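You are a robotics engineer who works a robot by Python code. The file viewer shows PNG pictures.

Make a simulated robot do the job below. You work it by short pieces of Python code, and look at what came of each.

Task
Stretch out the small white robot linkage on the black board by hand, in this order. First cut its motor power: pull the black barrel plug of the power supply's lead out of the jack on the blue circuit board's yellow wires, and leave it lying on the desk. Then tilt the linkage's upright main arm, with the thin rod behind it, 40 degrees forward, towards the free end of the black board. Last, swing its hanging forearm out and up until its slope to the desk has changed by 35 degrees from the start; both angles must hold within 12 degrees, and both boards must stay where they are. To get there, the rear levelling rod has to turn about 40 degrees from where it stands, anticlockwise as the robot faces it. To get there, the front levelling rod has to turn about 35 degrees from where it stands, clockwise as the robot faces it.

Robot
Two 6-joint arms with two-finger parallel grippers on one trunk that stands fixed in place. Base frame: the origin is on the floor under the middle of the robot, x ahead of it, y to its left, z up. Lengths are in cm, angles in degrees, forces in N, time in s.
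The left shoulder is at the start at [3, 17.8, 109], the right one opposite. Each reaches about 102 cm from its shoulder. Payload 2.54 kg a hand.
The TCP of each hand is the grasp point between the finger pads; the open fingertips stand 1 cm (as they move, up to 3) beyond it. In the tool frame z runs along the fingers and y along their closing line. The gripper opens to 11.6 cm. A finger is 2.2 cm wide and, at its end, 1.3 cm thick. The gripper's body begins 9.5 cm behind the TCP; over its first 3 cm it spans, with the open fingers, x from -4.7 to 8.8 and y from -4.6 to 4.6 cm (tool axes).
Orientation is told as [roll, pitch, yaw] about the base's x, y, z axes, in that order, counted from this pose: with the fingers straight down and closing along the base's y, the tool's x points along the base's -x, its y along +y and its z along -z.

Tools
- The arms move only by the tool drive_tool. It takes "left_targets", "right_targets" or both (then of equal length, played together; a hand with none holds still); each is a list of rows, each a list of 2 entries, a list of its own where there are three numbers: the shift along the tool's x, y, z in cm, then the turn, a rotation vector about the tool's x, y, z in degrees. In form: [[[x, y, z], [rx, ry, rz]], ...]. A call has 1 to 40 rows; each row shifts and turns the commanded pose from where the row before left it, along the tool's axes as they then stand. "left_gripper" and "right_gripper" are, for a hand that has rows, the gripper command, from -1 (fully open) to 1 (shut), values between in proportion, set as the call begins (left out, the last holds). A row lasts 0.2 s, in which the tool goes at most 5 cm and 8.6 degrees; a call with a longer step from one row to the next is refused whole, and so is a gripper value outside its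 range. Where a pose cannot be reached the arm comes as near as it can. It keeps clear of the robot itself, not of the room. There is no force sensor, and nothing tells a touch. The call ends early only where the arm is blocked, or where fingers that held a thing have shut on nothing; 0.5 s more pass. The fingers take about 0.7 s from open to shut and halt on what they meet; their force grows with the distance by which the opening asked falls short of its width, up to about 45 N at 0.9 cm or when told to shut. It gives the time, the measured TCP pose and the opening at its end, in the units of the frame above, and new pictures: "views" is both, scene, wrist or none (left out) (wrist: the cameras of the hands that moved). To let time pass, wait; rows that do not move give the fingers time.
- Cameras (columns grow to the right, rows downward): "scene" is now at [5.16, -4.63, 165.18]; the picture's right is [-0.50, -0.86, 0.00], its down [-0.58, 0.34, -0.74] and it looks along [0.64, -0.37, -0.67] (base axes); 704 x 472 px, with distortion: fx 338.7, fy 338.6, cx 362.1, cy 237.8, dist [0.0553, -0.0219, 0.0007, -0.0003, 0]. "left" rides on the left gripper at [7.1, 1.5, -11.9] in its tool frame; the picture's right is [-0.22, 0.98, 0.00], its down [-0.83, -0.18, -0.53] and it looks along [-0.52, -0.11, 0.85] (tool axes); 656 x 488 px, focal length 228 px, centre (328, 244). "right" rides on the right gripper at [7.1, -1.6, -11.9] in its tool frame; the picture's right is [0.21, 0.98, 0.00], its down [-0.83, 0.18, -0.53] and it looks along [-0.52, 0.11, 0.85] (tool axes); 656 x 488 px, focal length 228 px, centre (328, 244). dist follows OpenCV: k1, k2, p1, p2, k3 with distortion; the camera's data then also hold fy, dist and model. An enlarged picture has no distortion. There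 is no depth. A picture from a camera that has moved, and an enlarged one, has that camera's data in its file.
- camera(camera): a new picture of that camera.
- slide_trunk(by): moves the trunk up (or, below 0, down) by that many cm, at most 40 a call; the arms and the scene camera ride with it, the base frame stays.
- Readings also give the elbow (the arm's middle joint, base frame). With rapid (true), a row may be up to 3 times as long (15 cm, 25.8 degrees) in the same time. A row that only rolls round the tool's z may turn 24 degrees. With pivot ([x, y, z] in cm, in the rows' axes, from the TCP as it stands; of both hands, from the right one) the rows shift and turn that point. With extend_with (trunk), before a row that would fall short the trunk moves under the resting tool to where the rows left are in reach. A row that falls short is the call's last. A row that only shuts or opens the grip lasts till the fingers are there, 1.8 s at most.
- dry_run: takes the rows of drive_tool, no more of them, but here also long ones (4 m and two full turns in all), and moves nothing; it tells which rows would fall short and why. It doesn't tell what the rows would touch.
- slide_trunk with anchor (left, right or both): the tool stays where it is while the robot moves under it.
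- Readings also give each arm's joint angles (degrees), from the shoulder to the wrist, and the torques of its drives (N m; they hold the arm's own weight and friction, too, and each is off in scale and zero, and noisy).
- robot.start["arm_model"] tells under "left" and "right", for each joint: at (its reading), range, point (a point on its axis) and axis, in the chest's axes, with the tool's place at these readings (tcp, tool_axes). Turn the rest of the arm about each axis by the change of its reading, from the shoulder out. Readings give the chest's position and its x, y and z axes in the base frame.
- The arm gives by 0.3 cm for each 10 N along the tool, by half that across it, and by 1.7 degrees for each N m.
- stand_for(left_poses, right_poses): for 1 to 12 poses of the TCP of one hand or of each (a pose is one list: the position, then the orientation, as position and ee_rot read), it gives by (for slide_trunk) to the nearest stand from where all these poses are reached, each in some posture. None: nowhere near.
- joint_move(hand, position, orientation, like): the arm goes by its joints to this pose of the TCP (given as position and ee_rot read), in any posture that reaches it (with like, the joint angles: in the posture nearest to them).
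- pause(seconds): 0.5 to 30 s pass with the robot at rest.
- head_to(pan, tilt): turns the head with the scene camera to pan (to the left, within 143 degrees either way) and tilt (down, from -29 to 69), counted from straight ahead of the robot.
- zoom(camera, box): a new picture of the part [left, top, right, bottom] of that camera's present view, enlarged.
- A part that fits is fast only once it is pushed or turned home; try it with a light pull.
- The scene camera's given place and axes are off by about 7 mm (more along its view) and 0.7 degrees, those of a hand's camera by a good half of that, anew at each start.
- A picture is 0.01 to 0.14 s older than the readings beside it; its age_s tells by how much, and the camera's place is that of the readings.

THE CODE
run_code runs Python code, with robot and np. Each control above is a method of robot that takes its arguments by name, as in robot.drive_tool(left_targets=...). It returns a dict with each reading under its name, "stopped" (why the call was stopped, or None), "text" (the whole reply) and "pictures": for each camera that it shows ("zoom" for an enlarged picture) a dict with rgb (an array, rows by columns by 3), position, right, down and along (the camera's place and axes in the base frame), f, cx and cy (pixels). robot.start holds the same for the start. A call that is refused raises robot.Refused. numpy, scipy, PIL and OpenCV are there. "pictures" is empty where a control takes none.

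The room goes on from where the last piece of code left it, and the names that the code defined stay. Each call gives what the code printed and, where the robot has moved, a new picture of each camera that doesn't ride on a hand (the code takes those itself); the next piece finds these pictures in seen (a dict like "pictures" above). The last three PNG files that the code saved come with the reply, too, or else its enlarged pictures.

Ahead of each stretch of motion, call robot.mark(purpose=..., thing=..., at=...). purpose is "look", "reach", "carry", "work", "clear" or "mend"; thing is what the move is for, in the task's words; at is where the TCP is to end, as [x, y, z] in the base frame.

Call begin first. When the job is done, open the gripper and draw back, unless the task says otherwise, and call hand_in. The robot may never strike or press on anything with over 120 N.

Request:
begin()

```text
The code runs in /workdir/runs/start0.
time: 0.0
left_position: [49.5, 4.84, 117.96]
left_ee_rot: [0.0, 0.1, 0.1]
left_opening: 11.6
left_joint angles: [-15.6, 8.8, 0.0, 92.3, 0.0, 89.9, 15.5]
left_joint torques: [-0.22, -15.5, -0.66, -14.35, 0.01, -0.11, -0.01]
left_elbow: [8.28, 16.41, 143.93]
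right_position: [49.28, -35.16, 113.64]
right_ee_rot: [0.0, 0.2, 0.0]
right_opening: 11.6
right_joint angles: [20.5, 11.4, 0.0, 99.1, 0.0, 89.9, -20.5]
right_joint torques: [0.76, -15.72, -0.31, -13.39, -0.15, -0.12, -0.22]
right_elbow: [9.59, -20.09, 143.62]
trunk travel left (down, up): [-13.8, 40.2]
chest position: [0.26, -0.04, 108.91]
chest axes: [[1.0, -0.0002, -0.0025], [0.0002, 1.0, 0.0008], [0.0025, -0.0008, 1.0]]
head pan, tilt: [-30.2, 42.0]
at 0 s; pictures: scene
```

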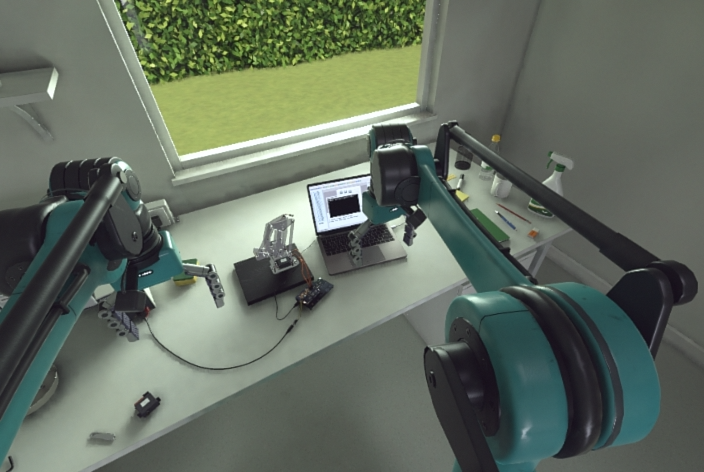

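```python
from PIL import Image
import cv2, json
def save(p,name,scale=1):
    im=Image.fromarray(p['rgb'])
    if scale!=1: im=im.resize((int(im.width*scale),int(im.height*scale)),Image.LANCZOS)
    im.save(name)
z1=robot.zoom(camera='scene',box=[220,200,350,350])['pictures']['zoom']
print({k:v for k,v in z1.items() if k!='rgb'}, z1['rgb'].shape)
z2=robot.zoom(camera='scene',box=[235,205,325,285])['pictures']['zoom']
z3=robot.zoom(camera='scene',box=[260,270,350,350])['pictures']['zoom']
save(z1,'z1.png');save(z2,'z2.png');save(z3,'z3.png')
print(robot.start['arm_model'])
print(robot.start.keys())
```

```text
{'position': array([  5.16,  -4.63, 165.18]), 'right': array([-5.026e-01, -8.645e-01,  6.000e-04]), 'down': array([-0.5808,  0.3371, -0.741 ]), 'along': array([ 0.6404, -0.3727, -0.6715]), 'f': 1073.9, 'cx': 594.1, 'cy': 119.8, 'age_s': 0.138} (474, 704, 3)
{'left': {'at': [-15.56, 8.85, 0.0, 92.31, -0.02, 89.91, 15.54], 'range': [[-129.0, 129.0], [-52.0, 84.0], [0.0, 0.0], [28.0, 167.0], [-164.0, 164.0], [-115.0, 115.0], [-172.0, 172.0]], 'point': [[2.77, 17.88, -16.25], [2.73, 17.9, 0.13], [4.28, 17.47, 10.61], [7.88, 16.46, 35.08], [39.3, 7.72, 33.85], [48.94, 5.03, 33.87], [48.96, 5.03, 27.37]], 'axis': [[-0.0025, 0.0008, 1.0], [0.0, 0.0, 0.0], [0.0, 0.0, 0.0], [0.0, 0.0, 0.0], [-0.9634, 0.2682, -0.0026], [0.2682, 0.9634, 0.0003], [-0.004, 0.0008, 1.0]], 'slides': [False, False, False, False, False, False, False], 'tcp': [49.04, 5.01, 9.37], 'tool_axes': [[-1.0, 0.0003, -0.004], [0.0003, 1.0, -0.0008], [0.004, -0.0008, -1.0]]}, 'right': {'at': [20.54, 11.37, 0.0, 99.12, 0.03, 89.92, -20.53], 'range': [[-129.0, 129.0], [-52.0, 84.0], [0.0, 0.0], [28.0, 167.0], [-164.0, 164.0], [-115.0, 115.0], [-172.0, 172.0]], 'point': [[2.77, -17.74, -16.22], [2.73, -17.73, 0.15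], [4.66, -18.46, 10.56], [9.17, -20.15, 34.84], [39.36, -31.46, 29.75], [48.73, -34.97, 29.77], [48.75, -34.98, 23.27]], 'axis': [[0.0025, -0.0008, -1.0], [0.0, 0.0, 0.0], [0.0, 0.0, 0.0], [0.0, 0.0, 0.0], [0.9364, -0.3509, 0.0026], [0.3509, 0.9364, 0.0006], [0.004, -0.0008, -1.0]], 'slides': [False, False, False, False, False, False, False], 'tcp': [48.83, -34.99, 5.27], 'tool_axes': [[-1.0, 0.0002, -0.004], [0.0002, 1.0, -0.0008], [0.004, -0.0008, -1.0]]}}
dict_keys(['stopped', 'text', 'time', 'left_position', 'left_ee_rot', 'left_opening', 'left_joint angles', 'left_joint torques', 'left_elbow', 'right_position', 'right_ee_rot', 'right_opening', 'right_joint angles', 'right_joint torques', 'right_elbow', 'trunk travel left (down, up)', 'chest position', 'chest axes', 'head pan, tilt', 'pictures', 'arm_model'])
at 0 s; pictures: z1.png, z2.png, z3.png
```

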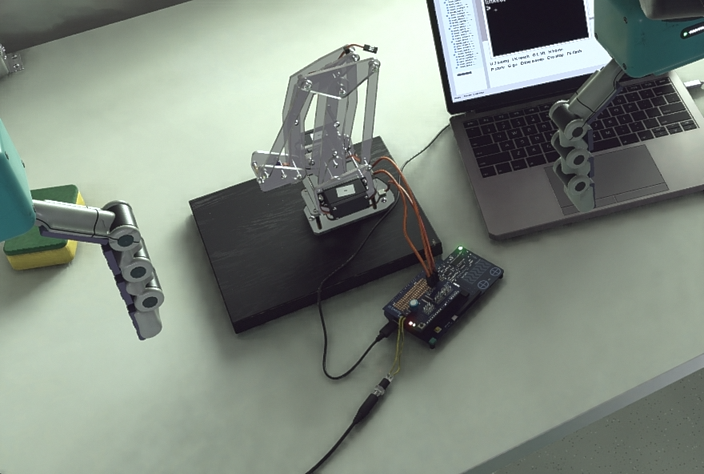

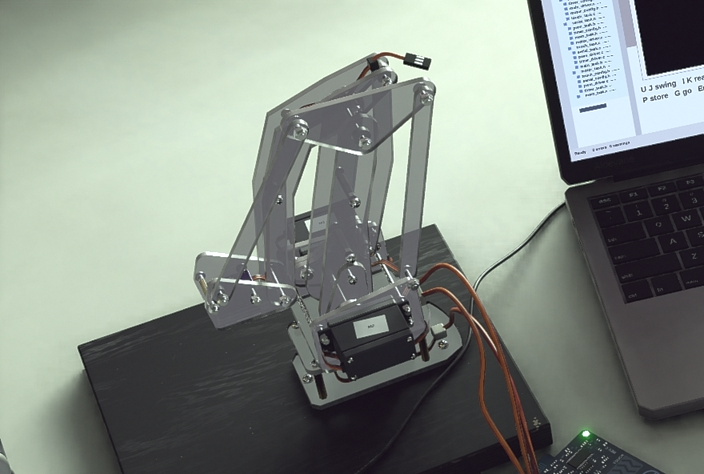

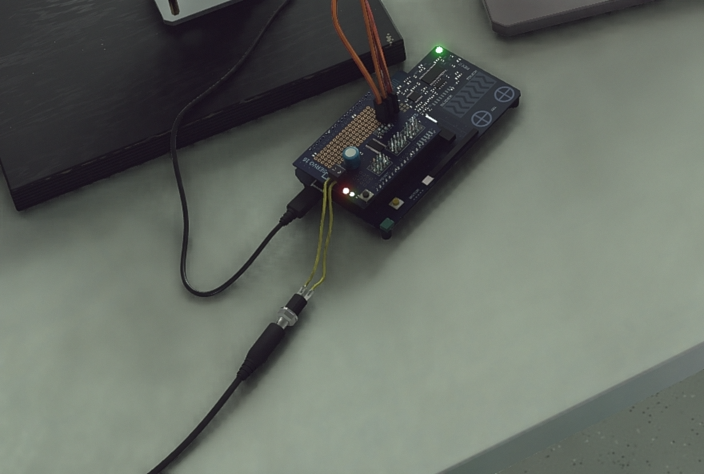

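```python
S0=robot.camera(camera='scene')['pictures']['scene']
L0=robot.camera(camera='left')['pictures']['left']
R0=robot.camera(camera='right')['pictures']['right']
for p in (S0,L0,R0): print({k:v for k,v in p.items() if k!='rgb'})
save(S0,'s.png',2);save(L0,'l.png',2);save(R0,'r.png',2)
```

```text
{'position': array([  5.16,  -4.63, 165.18]), 'right': array([-5.026e-01, -8.645e-01,  6.000e-04]), 'down': array([-0.5808,  0.3371, -0.741 ]), 'along': array([ 0.6404, -0.3727, -0.6715]), 'f': 338.7, 'cx': 362.1, 'cy': 237.8, 'fy': 338.6, 'dist': array([ 0.0553, -0.0219,  0.0007, -0.0003,  0.    ]), 'model': 'radial', 'age_s': 0.138}
{'position': array([ 42.59,   6.43, 129.97]), 'right': array([2.160e-01, 9.764e-01, 9.000e-04]), 'down': array([ 0.8256, -0.1832,  0.5336]), 'along': array([ 0.5211, -0.1145, -0.8457]), 'f': 227.5, 'cx': 328.0, 'cy': 244.0, 'age_s': 0.137}
{'position': array([ 42.33, -36.87, 125.75]), 'right': array([-0.2145,  0.9767,  0.0015]), 'down': array([0.8265, 0.1807, 0.533 ]), 'along': array([ 0.5204,  0.1156, -0.8461]), 'f': 227.5, 'cx': 328.0, 'cy': 244.0, 'age_s': 0.138}
at 0 s; pictures: s.png, l.png, r.png
```

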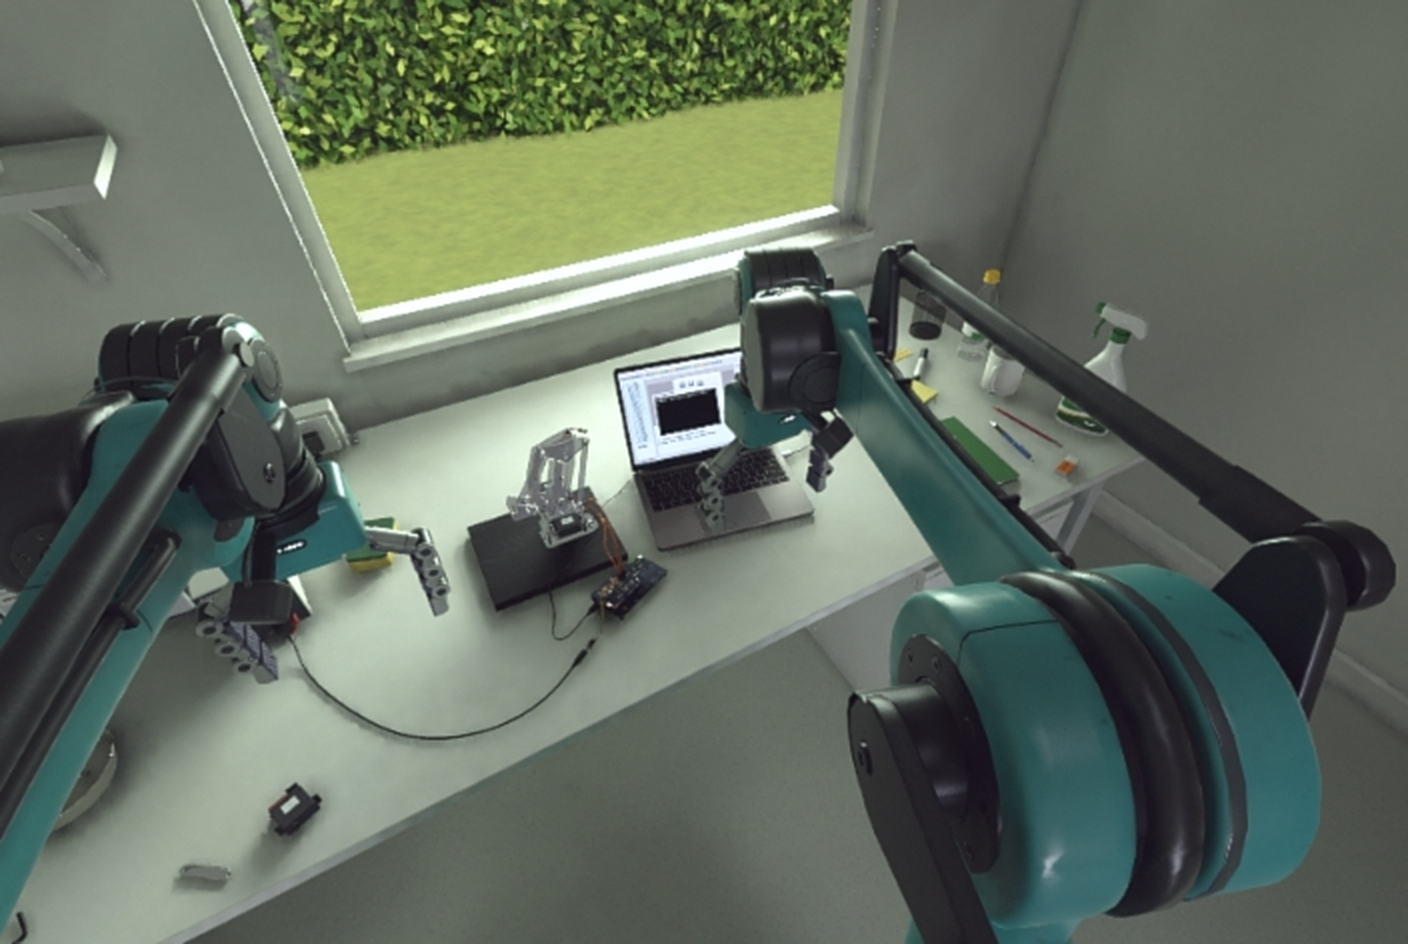

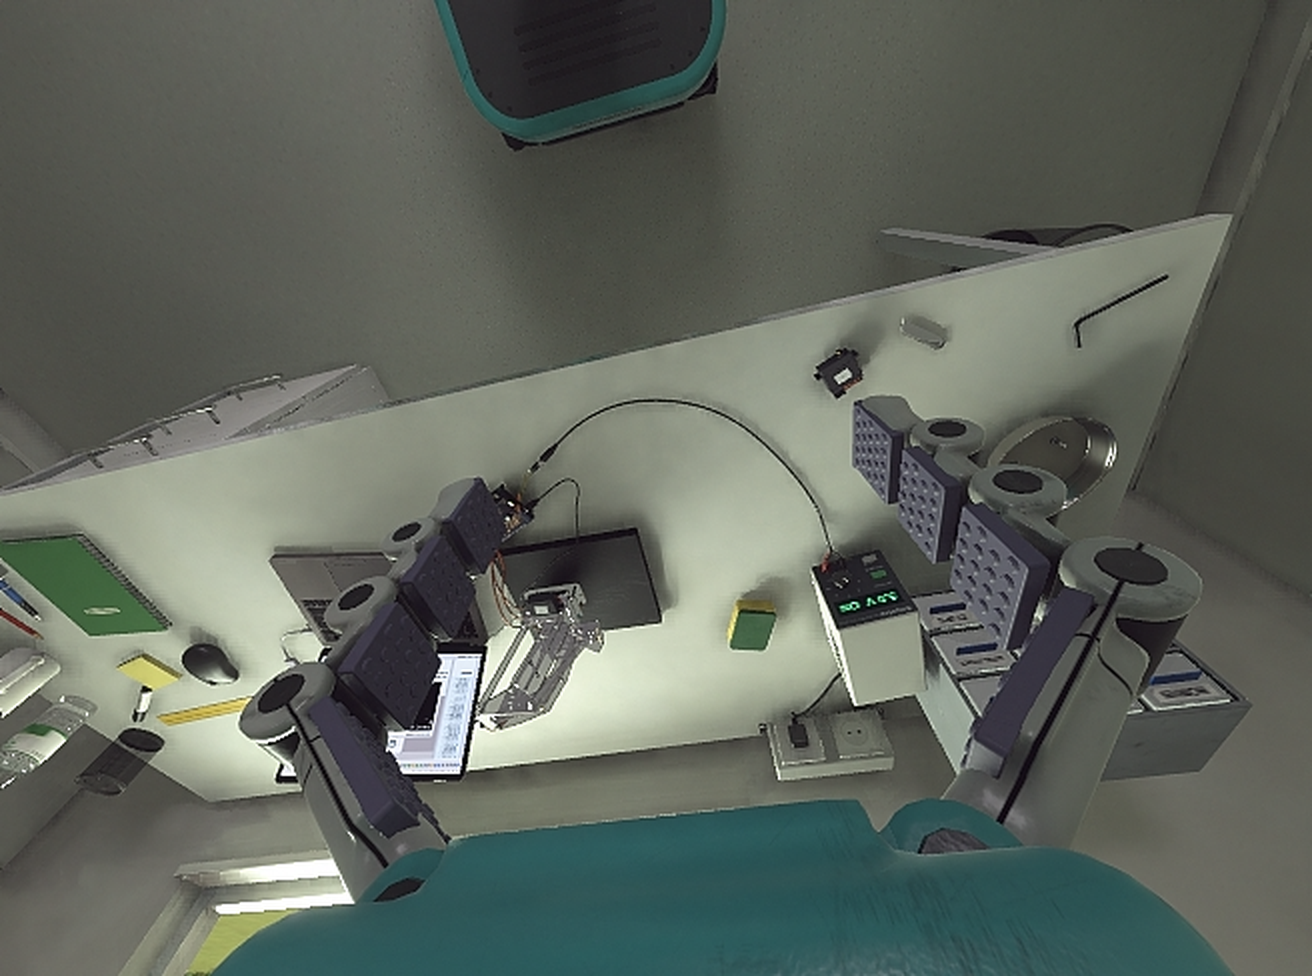

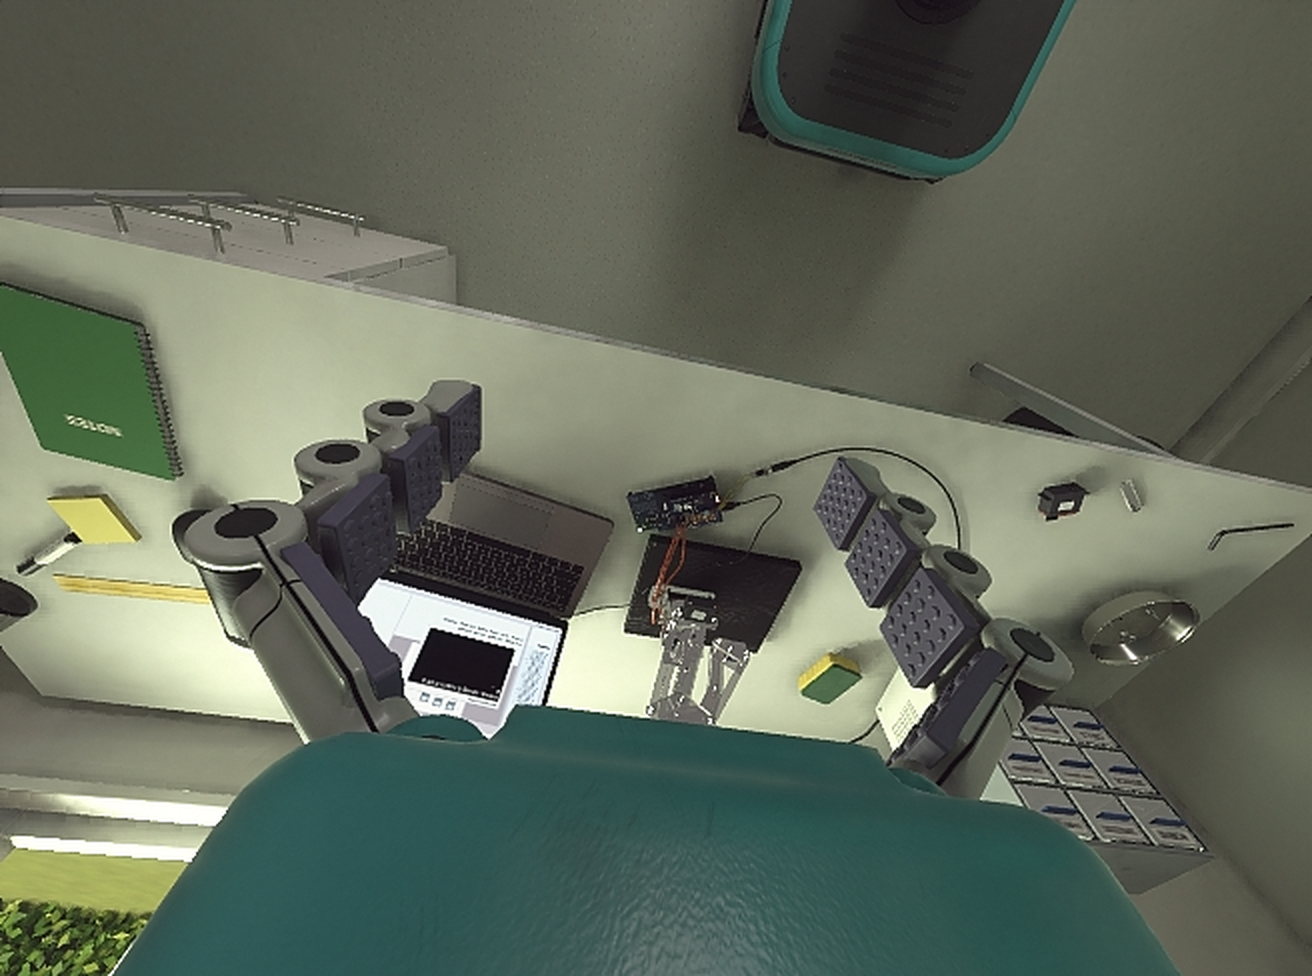

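```python
def Z(cam,box):
    return robot.zoom(camera=cam,box=box)['pictures']['zoom']
zl=Z('left',[220,275,340,375]); zr=Z('right',[300,275,410,365]); zs=Z('scene',[245,208,315,280])
for p in (zl,zr,zs): print({k:v for k,v in p.items() if k!='rgb'},p['rgb'].shape)
save(zl,'l.png',2);save(zr,'r.png',2);save(zs,'s.png',2)
```

```text
{'position': array([ 42.59,   6.43, 129.97]), 'right': array([2.160e-01, 9.764e-01, 9.000e-04]), 'down': array([ 0.8256, -0.1832,  0.5336]), 'along': array([ 0.5211, -0.1145, -0.8457]), 'f': 1110.3, 'cx': 562.2, 'cy': -151.3, 'age_s': 0.137} (488, 656, 3)
{'position': array([ 42.33, -36.87, 125.75]), 'right': array([-0.2145,  0.9767,  0.0015]), 'down': array([0.8265, 0.1807, 0.533 ]), 'along': array([ 0.5204,  0.1156, -0.8461]), 'f': 1233.7, 'cx': 181.6, 'cy': -168.1, 'age_s': 0.138} (488, 656, 3)
{'position': array([  5.16,  -4.63, 165.18]), 'right': array([-5.026e-01, -8.645e-01,  6.000e-04]), 'down': array([-0.5808,  0.3371, -0.741 ]), 'along': array([ 0.6404, -0.3727, -0.6715]), 'f': 2229.1, 'cx': 889.6, 'cy': 196.1, 'age_s': 0.138} (474, 704, 3)
at 0 s; pictures: l.png, r.png, s.png
```

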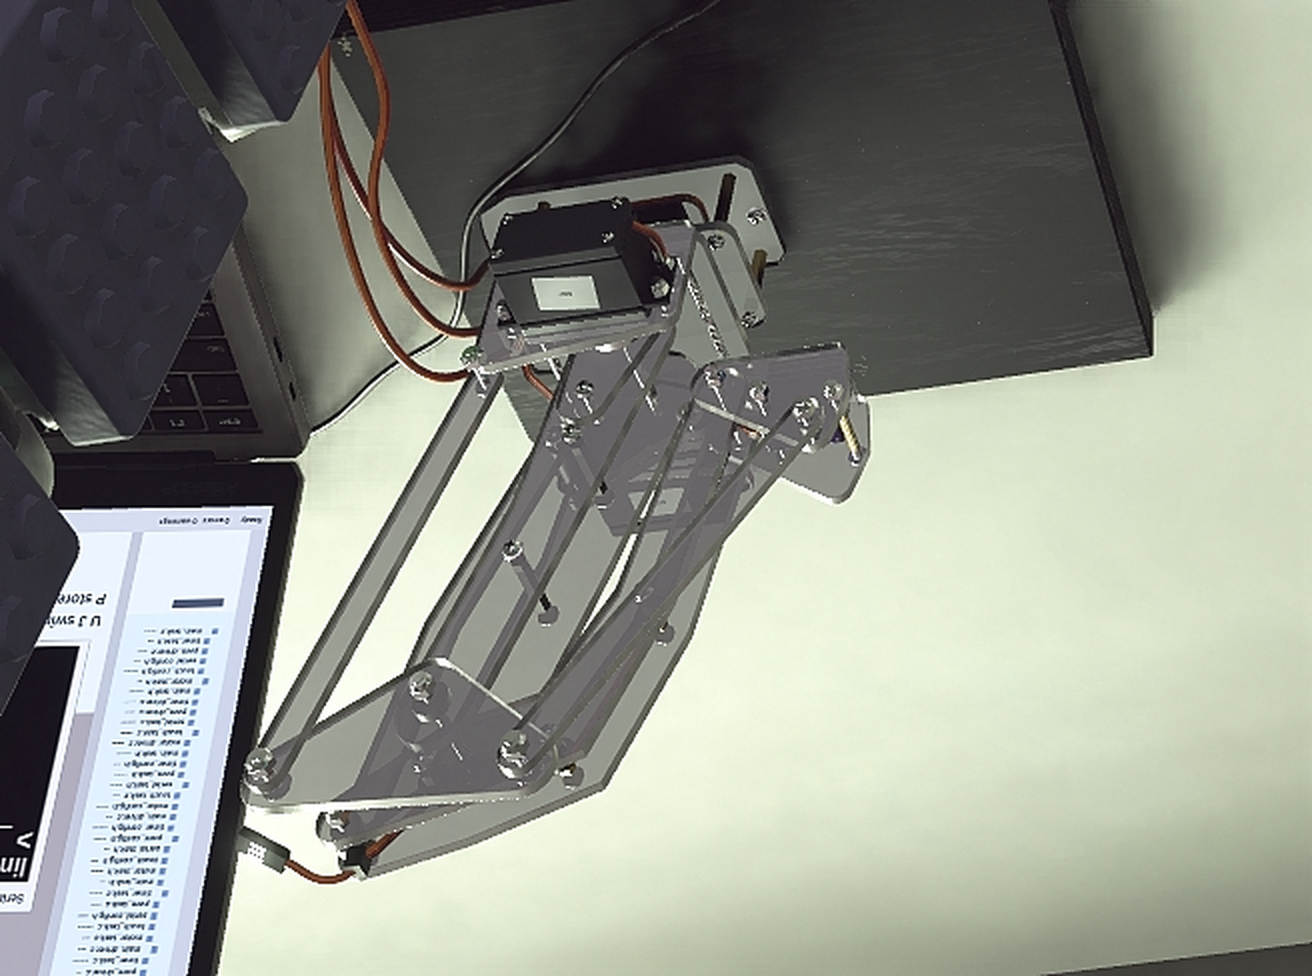

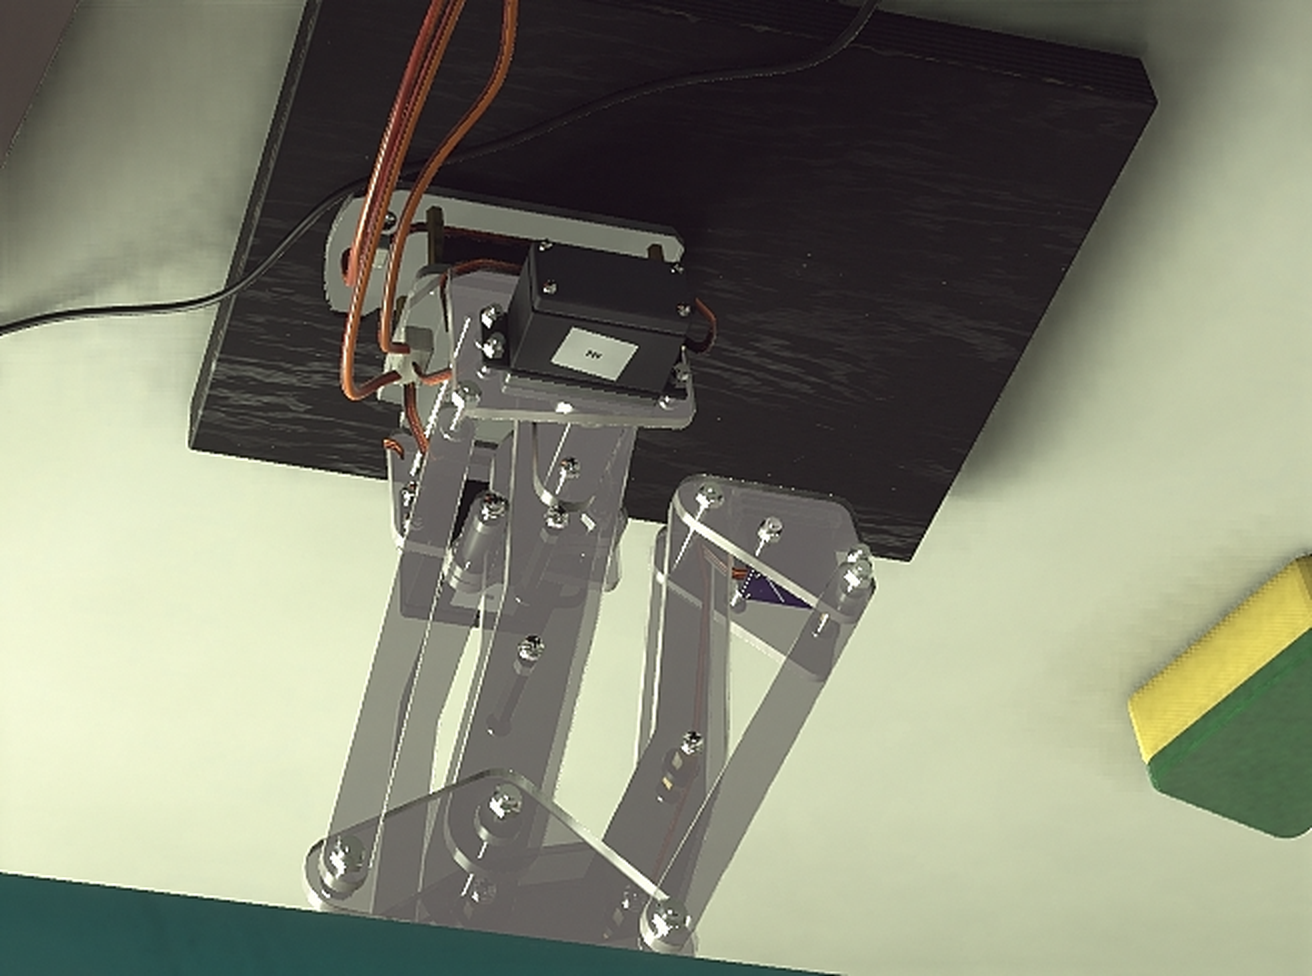

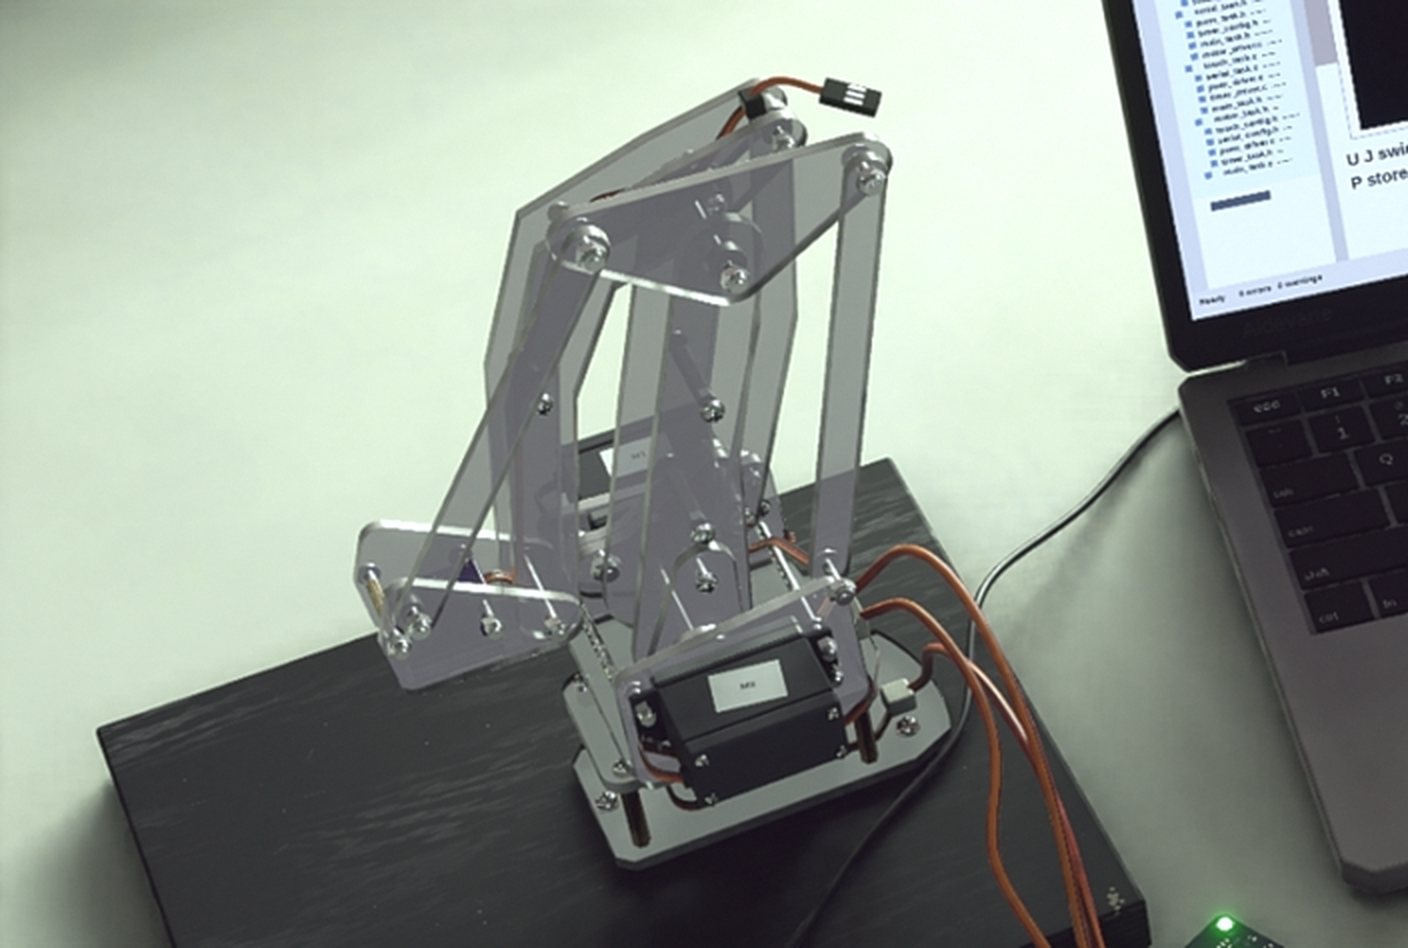

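```python
from scipy.spatial.transform import Rotation as Rot
from scipy.optimize import least_squares
def ray(p,uv,s=1):
    u,v=(uv[0]+0.5)/s-0.5,(uv[1]+0.5)/s-0.5
    if 'dist' in p:
        K=np.array([[p['f'],0,p['cx']],[0,p['fy'],p['cy']],[0,0,1]])
        x,y=cv2.undistortPoints(np.array([[[u,v]]],float),K,np.array(p['dist']))[0,0]
    else: x,y=(u-p['cx'])/p['f'],(v-p['cy'])/p['f']
    d=x*p['right']+y*p['down']+p['along']
    return np.array(p['position'],float),d/np.linalg.norm(d)
def tri(rays):
    A=np.zeros((3,3));b=np.zeros(3)
    for o,d in rays:
        M=np.eye(3)-np.outer(d,d);A+=M;b+=M@o
    X=np.linalg.solve(A,b)
    return X,[round(float(np.linalg.norm(np.cross(X-o,d))),2) for o,d in rays]
def proj(p,X,s=1):
    d=np.array(X)-p['position']; z=d@p['along']
    return np.array([(p['cx']+p['f']*(d@p['right'])/z+0.5)*s-0.5,(p['cy']+p['f']*(d@p['down'])/z+0.5)*s-0.5])
def onz(p,uv,z,s=1):
    o,d=ray(p,uv,s); return o+d*(z-o[2])/d[2]
np.set_printoptions(precision=2,suppress=True)
pts={'A':[(870,178),(260,765),(342,858)],'E':[(734,277),(421,685),(505,803)],'B':[(591,257),(514,750),(668,922)],
'C':[(843,591),(471,357),(462,398)],'D':[(417,623),(806,411),(858,573)],'W':[(555,627),(714,380),(708,495)],
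'Wm':[(490,626),(759,392),(769,529)],'Wf':[(400,646),(833,390),(859,553)],'m1':[(713,409),(513,550),(531,647)],
'm2':[(702,533),(569,430),(557,516)],'m3':[(706,581),(584,391),(569,467)],'f1':[(544,404),(644,597),(692,741)],
'bFL':[(97,729),(1152,355),(908,560)],'bFR':[(889,459),None,(189,447)],
's1':[(701,761),(607,237),(684,310)],'s2':[(833,714),(497,254),(549,287)],'s3':[(711,799),(619,202),(677,268)]}
P0=(zs,zl,zr)
for k,v in pts.items():
    X,e=tri([ray(p,uv,2) for p,uv in zip(P0,v) if uv]); print(k,X,e)
pl=Z('left',[235,205,305,275]); pr=Z('right',[340,215,410,275]); ps=Z('scene',[265,290,325,345])
save(pl,'l.png',2);save(pr,'r.png',2);save(ps,'s.png',2)
```

```text
A [ 89.7  -27.21  95.88] [0.73, 0.74, 0.42]
E [ 90.07 -23.53  93.94] [0.72, 0.74, 0.43]
B [ 89.68 -20.21  96.4 ] [0.74, 0.8, 0.39]
C [ 88.96 -24.39  83.73] [0.75, 0.72, 0.37]
D [ 90.33 -14.07  86.41] [0.74, 0.83, 0.48]
W [ 91.04 -17.43  84.03] [0.73, 0.83, 0.46]
Wm [ 91.05 -15.9   84.8 ] [0.7, 0.79, 0.45]
Wf [ 91.01 -13.6   85.21] [0.73, 0.81, 0.47]
m1 [ 90.93 -22.48  89.32] [0.77, 0.78, 0.47]
m2 [ 90.82 -21.58  85.48] [0.69, 0.7, 0.42]
m3 [ 90.48 -21.29  84.24] [0.75, 0.8, 0.46]
f1 [ 91.53 -18.54  90.88] [0.8, 0.9, 0.51]
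bFL [102.33  -6.44  75.61] [0.82, 0.86, 0.43]
bFR [ 98.71 -29.54  77.93] [0.02, 0.02]
s1 [ 86.13 -19.34  82.54] [0.7, 0.75, 0.42]
s2 [ 86.16 -22.83  82.44] [0.75, 0.78, 0.43]
s3 [ 86.23 -19.34  81.02] [0.75, 0.77, 0.42]
at 0 s; pictures: l.png, r.png, s.png
```

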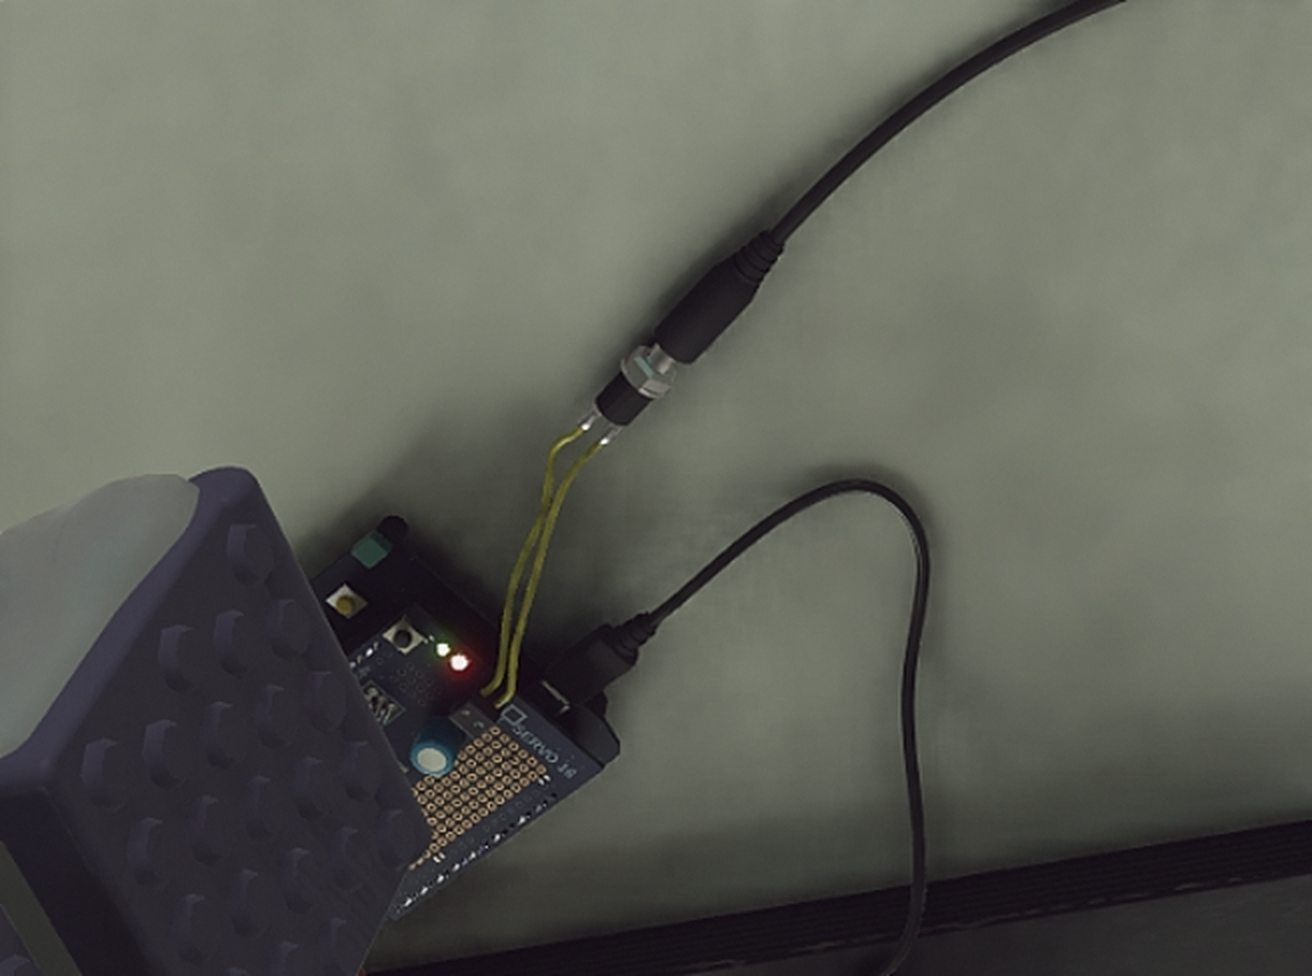

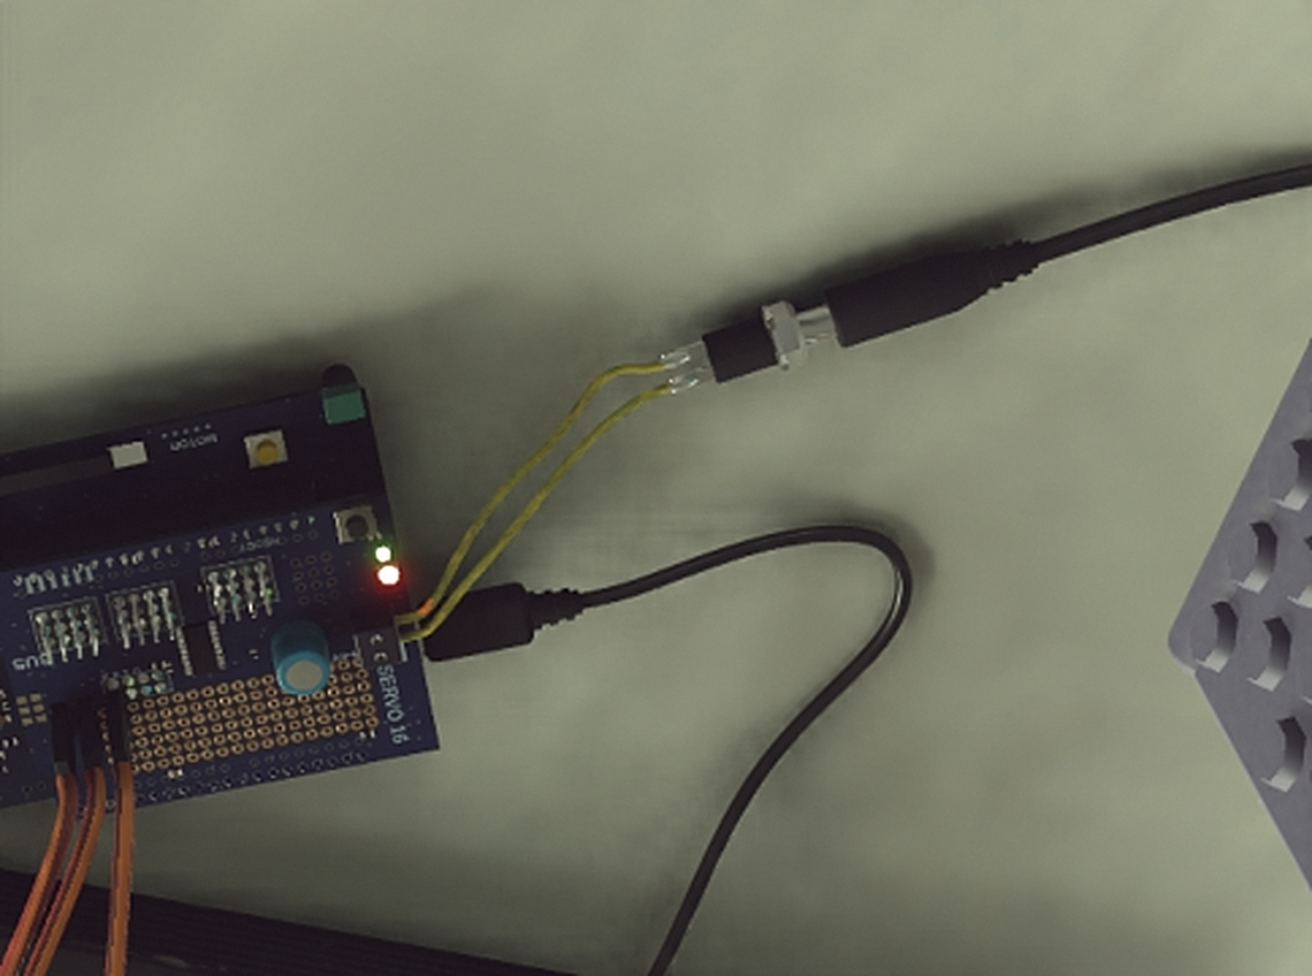

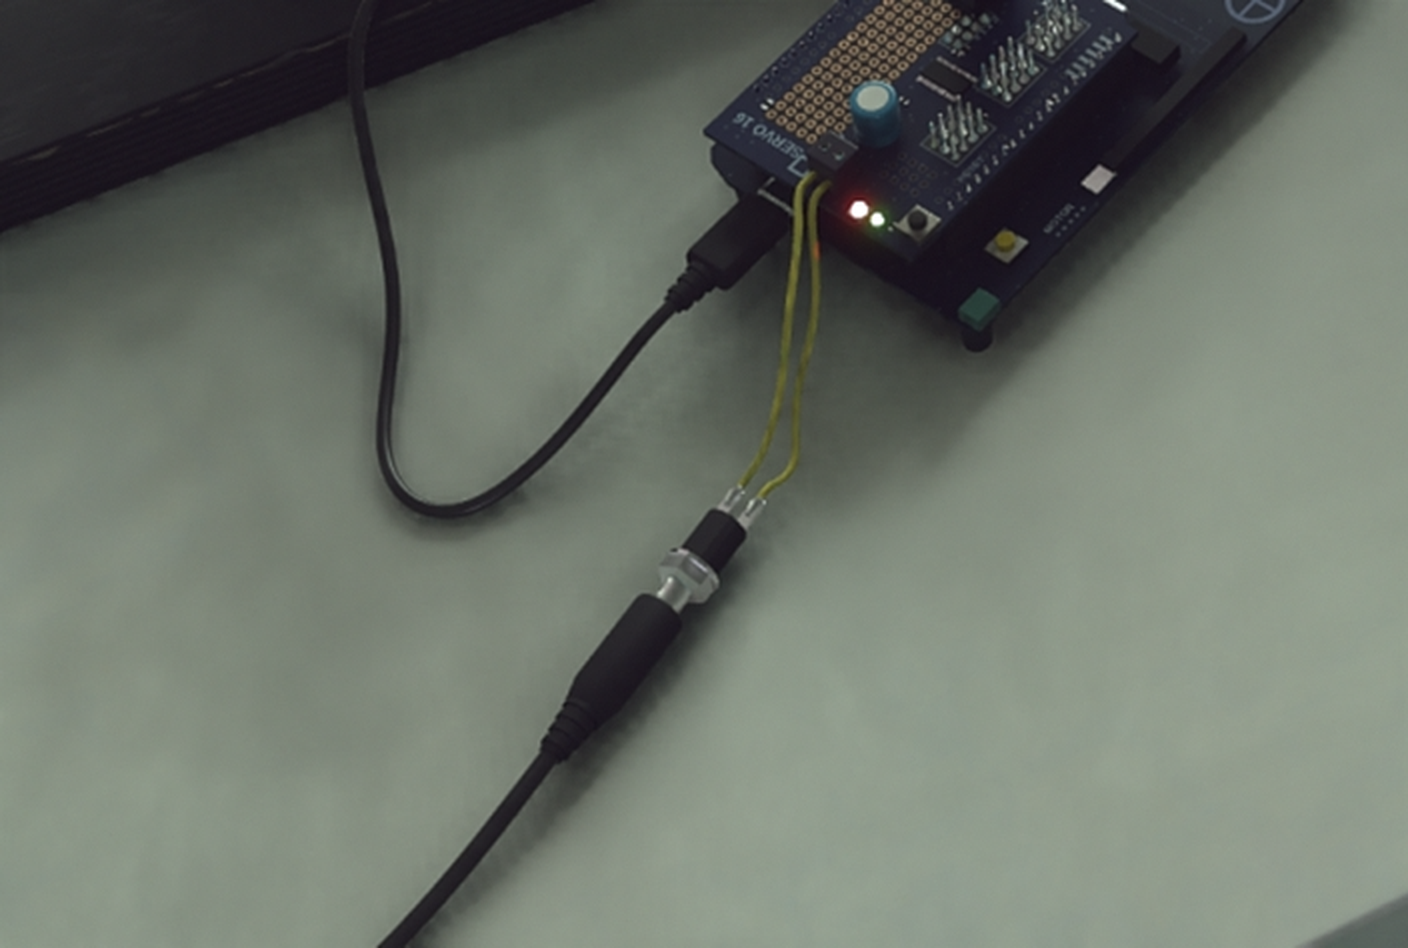

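```python
pp={'red':[(859,209),(459,662),(388,574)],'green':[(878,218),(443,649),(383,553)],'yb':[(1004,241),(346,603),(266,450)],'cap':[(873,97),(432,759),(305,674)],
'tail':[(553,755),(776,238),(1036,254)],'pfront':[(660,609),(673,346),(834,317)],'jrear':[(728,522),(612,411),(711,358)],'so1':[(738,490),(604,441),(673,387)],'so2':[(760,500),(586,425),(664,361)]}
P1=(ps,pl,pr)
for k,v in pp.items():
    X,e=tri([ray(p,uv,2) for p,uv in zip(P1,v) if uv]); X2,e2=tri([ray(p,uv,2) for p,uv in list(zip(P1,v))[1:] if uv]); print(k,X,e,X2,e2)
al=Z('left',[390,120,600,220]); ar=Z('right',[505,220,655,290]); as_=Z('scene',[0,370,180,472])
save(al,'l.png',2);save(ar,'r.png',2);save(as_,'s.png',2)
```

```text
red [ 73.61 -21.98  75.69] [0.62, 0.67, 0.38] [ 73.77 -21.7   75.78] [0.44, 0.44]
green [ 73.23 -22.19  75.7 ] [0.63, 0.68, 0.39] [ 73.39 -21.9   75.79] [0.44, 0.44]
yb [ 72.38 -24.29  74.56] [0.61, 0.65, 0.39] [ 72.52 -24.01  74.68] [0.43, 0.43]
cap [ 75.25 -23.02  76.56] [0.66, 0.69, 0.4] [ 75.43 -22.72  76.63] [0.45, 0.45]
tail [ 66.59 -13.03  73.9 ] [0.55, 0.64, 0.36] [ 66.74 -12.78  73.96] [0.43, 0.43]
pfront [ 68.39 -15.79  73.96] [0.52, 0.64, 0.39] [ 68.53 -15.55  74.02] [0.46, 0.46]
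jrear [ 69.51 -17.51  73.99] [0.57, 0.66, 0.39] [ 69.66 -17.25  74.06] [0.45, 0.45]
so1 [ 70.16 -17.94  73.94] [0.6, 0.67, 0.37] [ 70.32 -17.67  74.04] [0.44, 0.44]
so2 [ 69.78 -18.21  73.85] [0.59, 0.66, 0.38] [ 69.93 -17.94  73.94] [0.44, 0.44]
at 0 s; pictures: l.png, r.png, s.png
```

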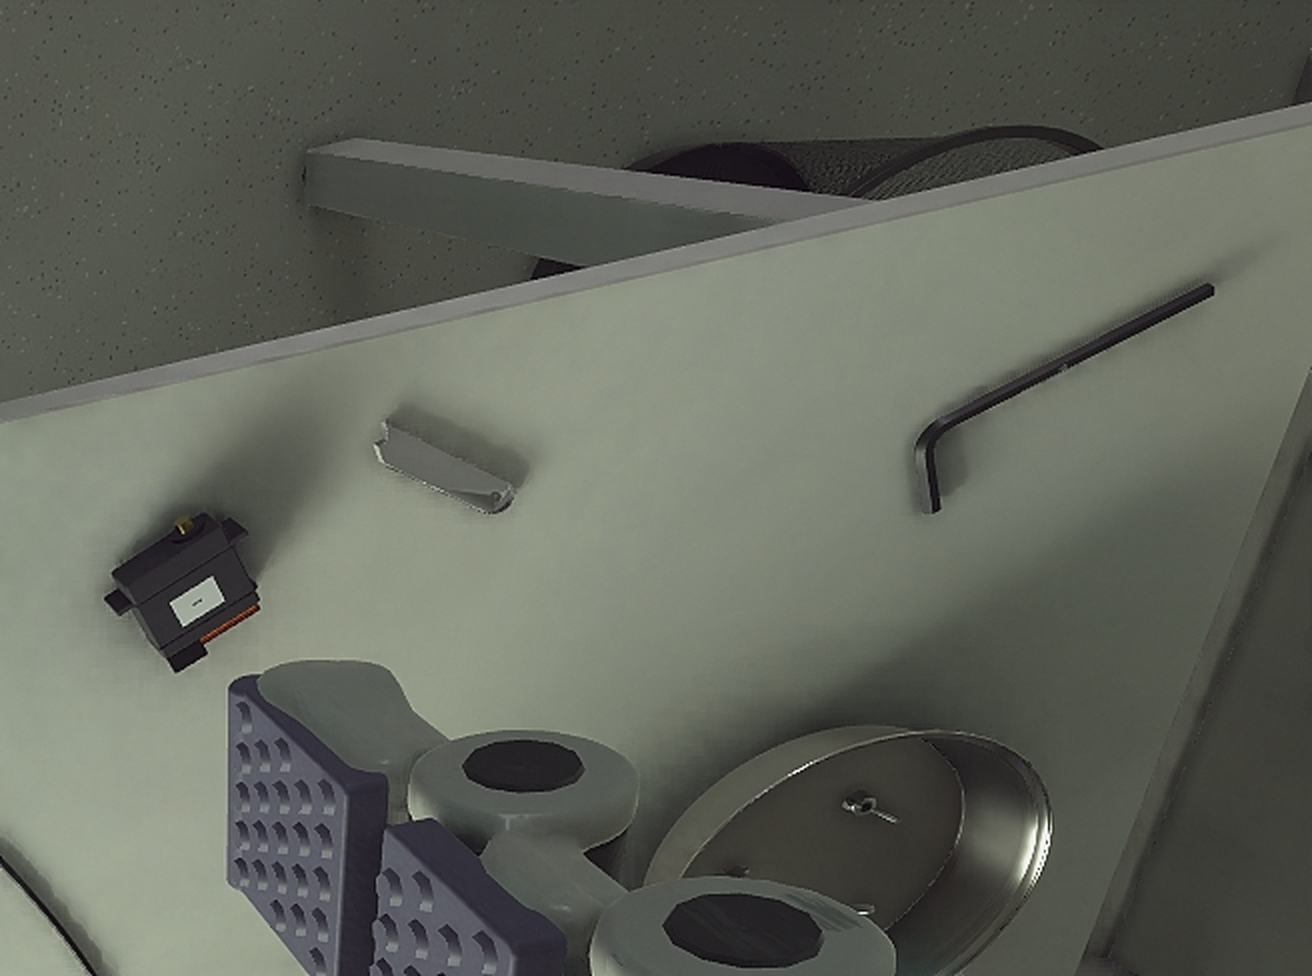

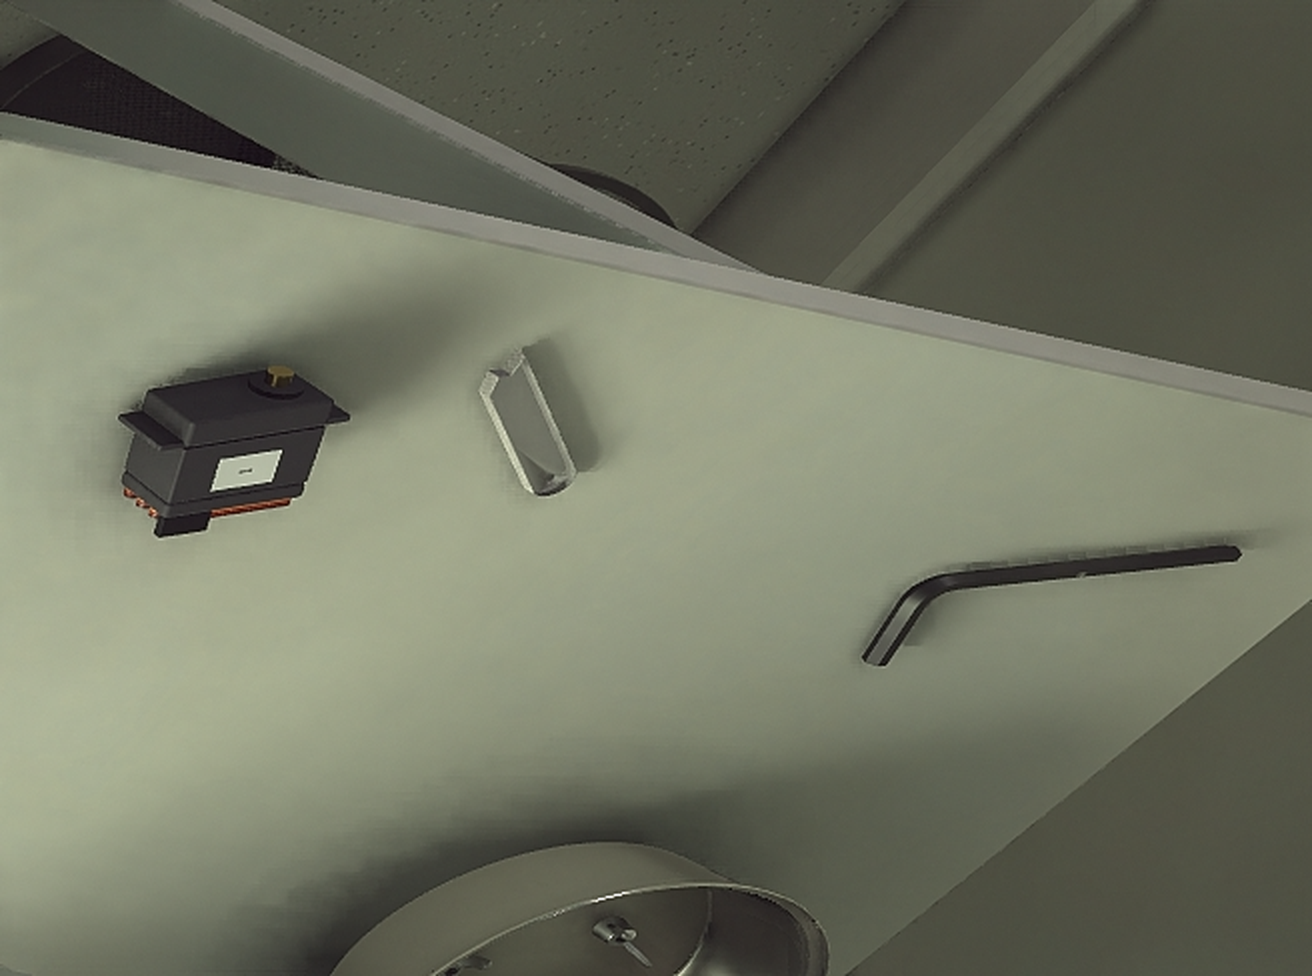

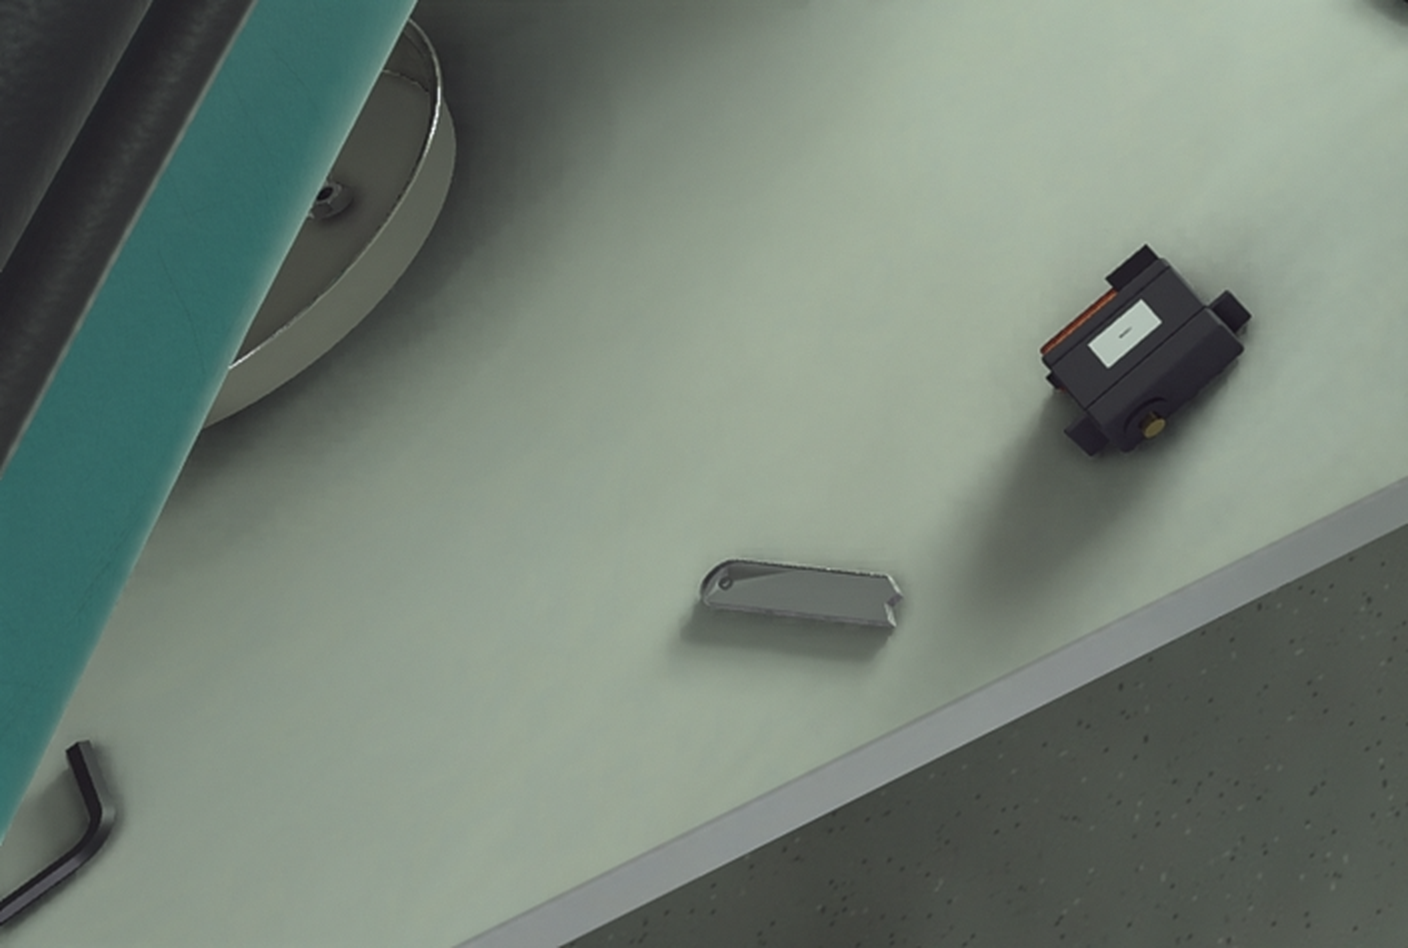

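```python
pa={'lab':[(1125,333),(197,601),(246,470)],'hex':[(77,745),(931,511),(875,662)],'hole':[(726,583),(495,495),(550,482)],'brass':[(1154,426),(183,522),(281,371)],'hex2':[None,(1211,289),(1235,553)],'nut':[(326,193),(866,805),(620,935)]}
P2=(as_,al,ar)
for k,v in pa.items():
    X,e=tri([ray(p,uv,2) for p,uv in zip(P2,v) if uv]); print(k,X,e)
bl=Z('left',[0,255,160,375]); br=Z('right',[0,135,160,305]); bs=Z('scene',[435,160,555,250])
save(bl,'l.png',2);save(br,'r.png',2);save(bs,'s.png',2)
```

```text
lab [64.71 24.38 75.65] [0.39, 0.62, 0.48]
hex [67.65 52.09 74.59] [0.37, 0.68, 0.68]
hole [63.65 36.08 74.12] [0.37, 0.59, 0.43]
brass [61.81 24.23 74.59] [0.39, 0.64, 0.53]
hex2 [61.81 61.95 73.  ] [0.53, 0.53]
nut [76.33 44.34 81.48] [2.01, 2.7, 1.75]
at 0 s; pictures: l.png, r.png, s.png
```

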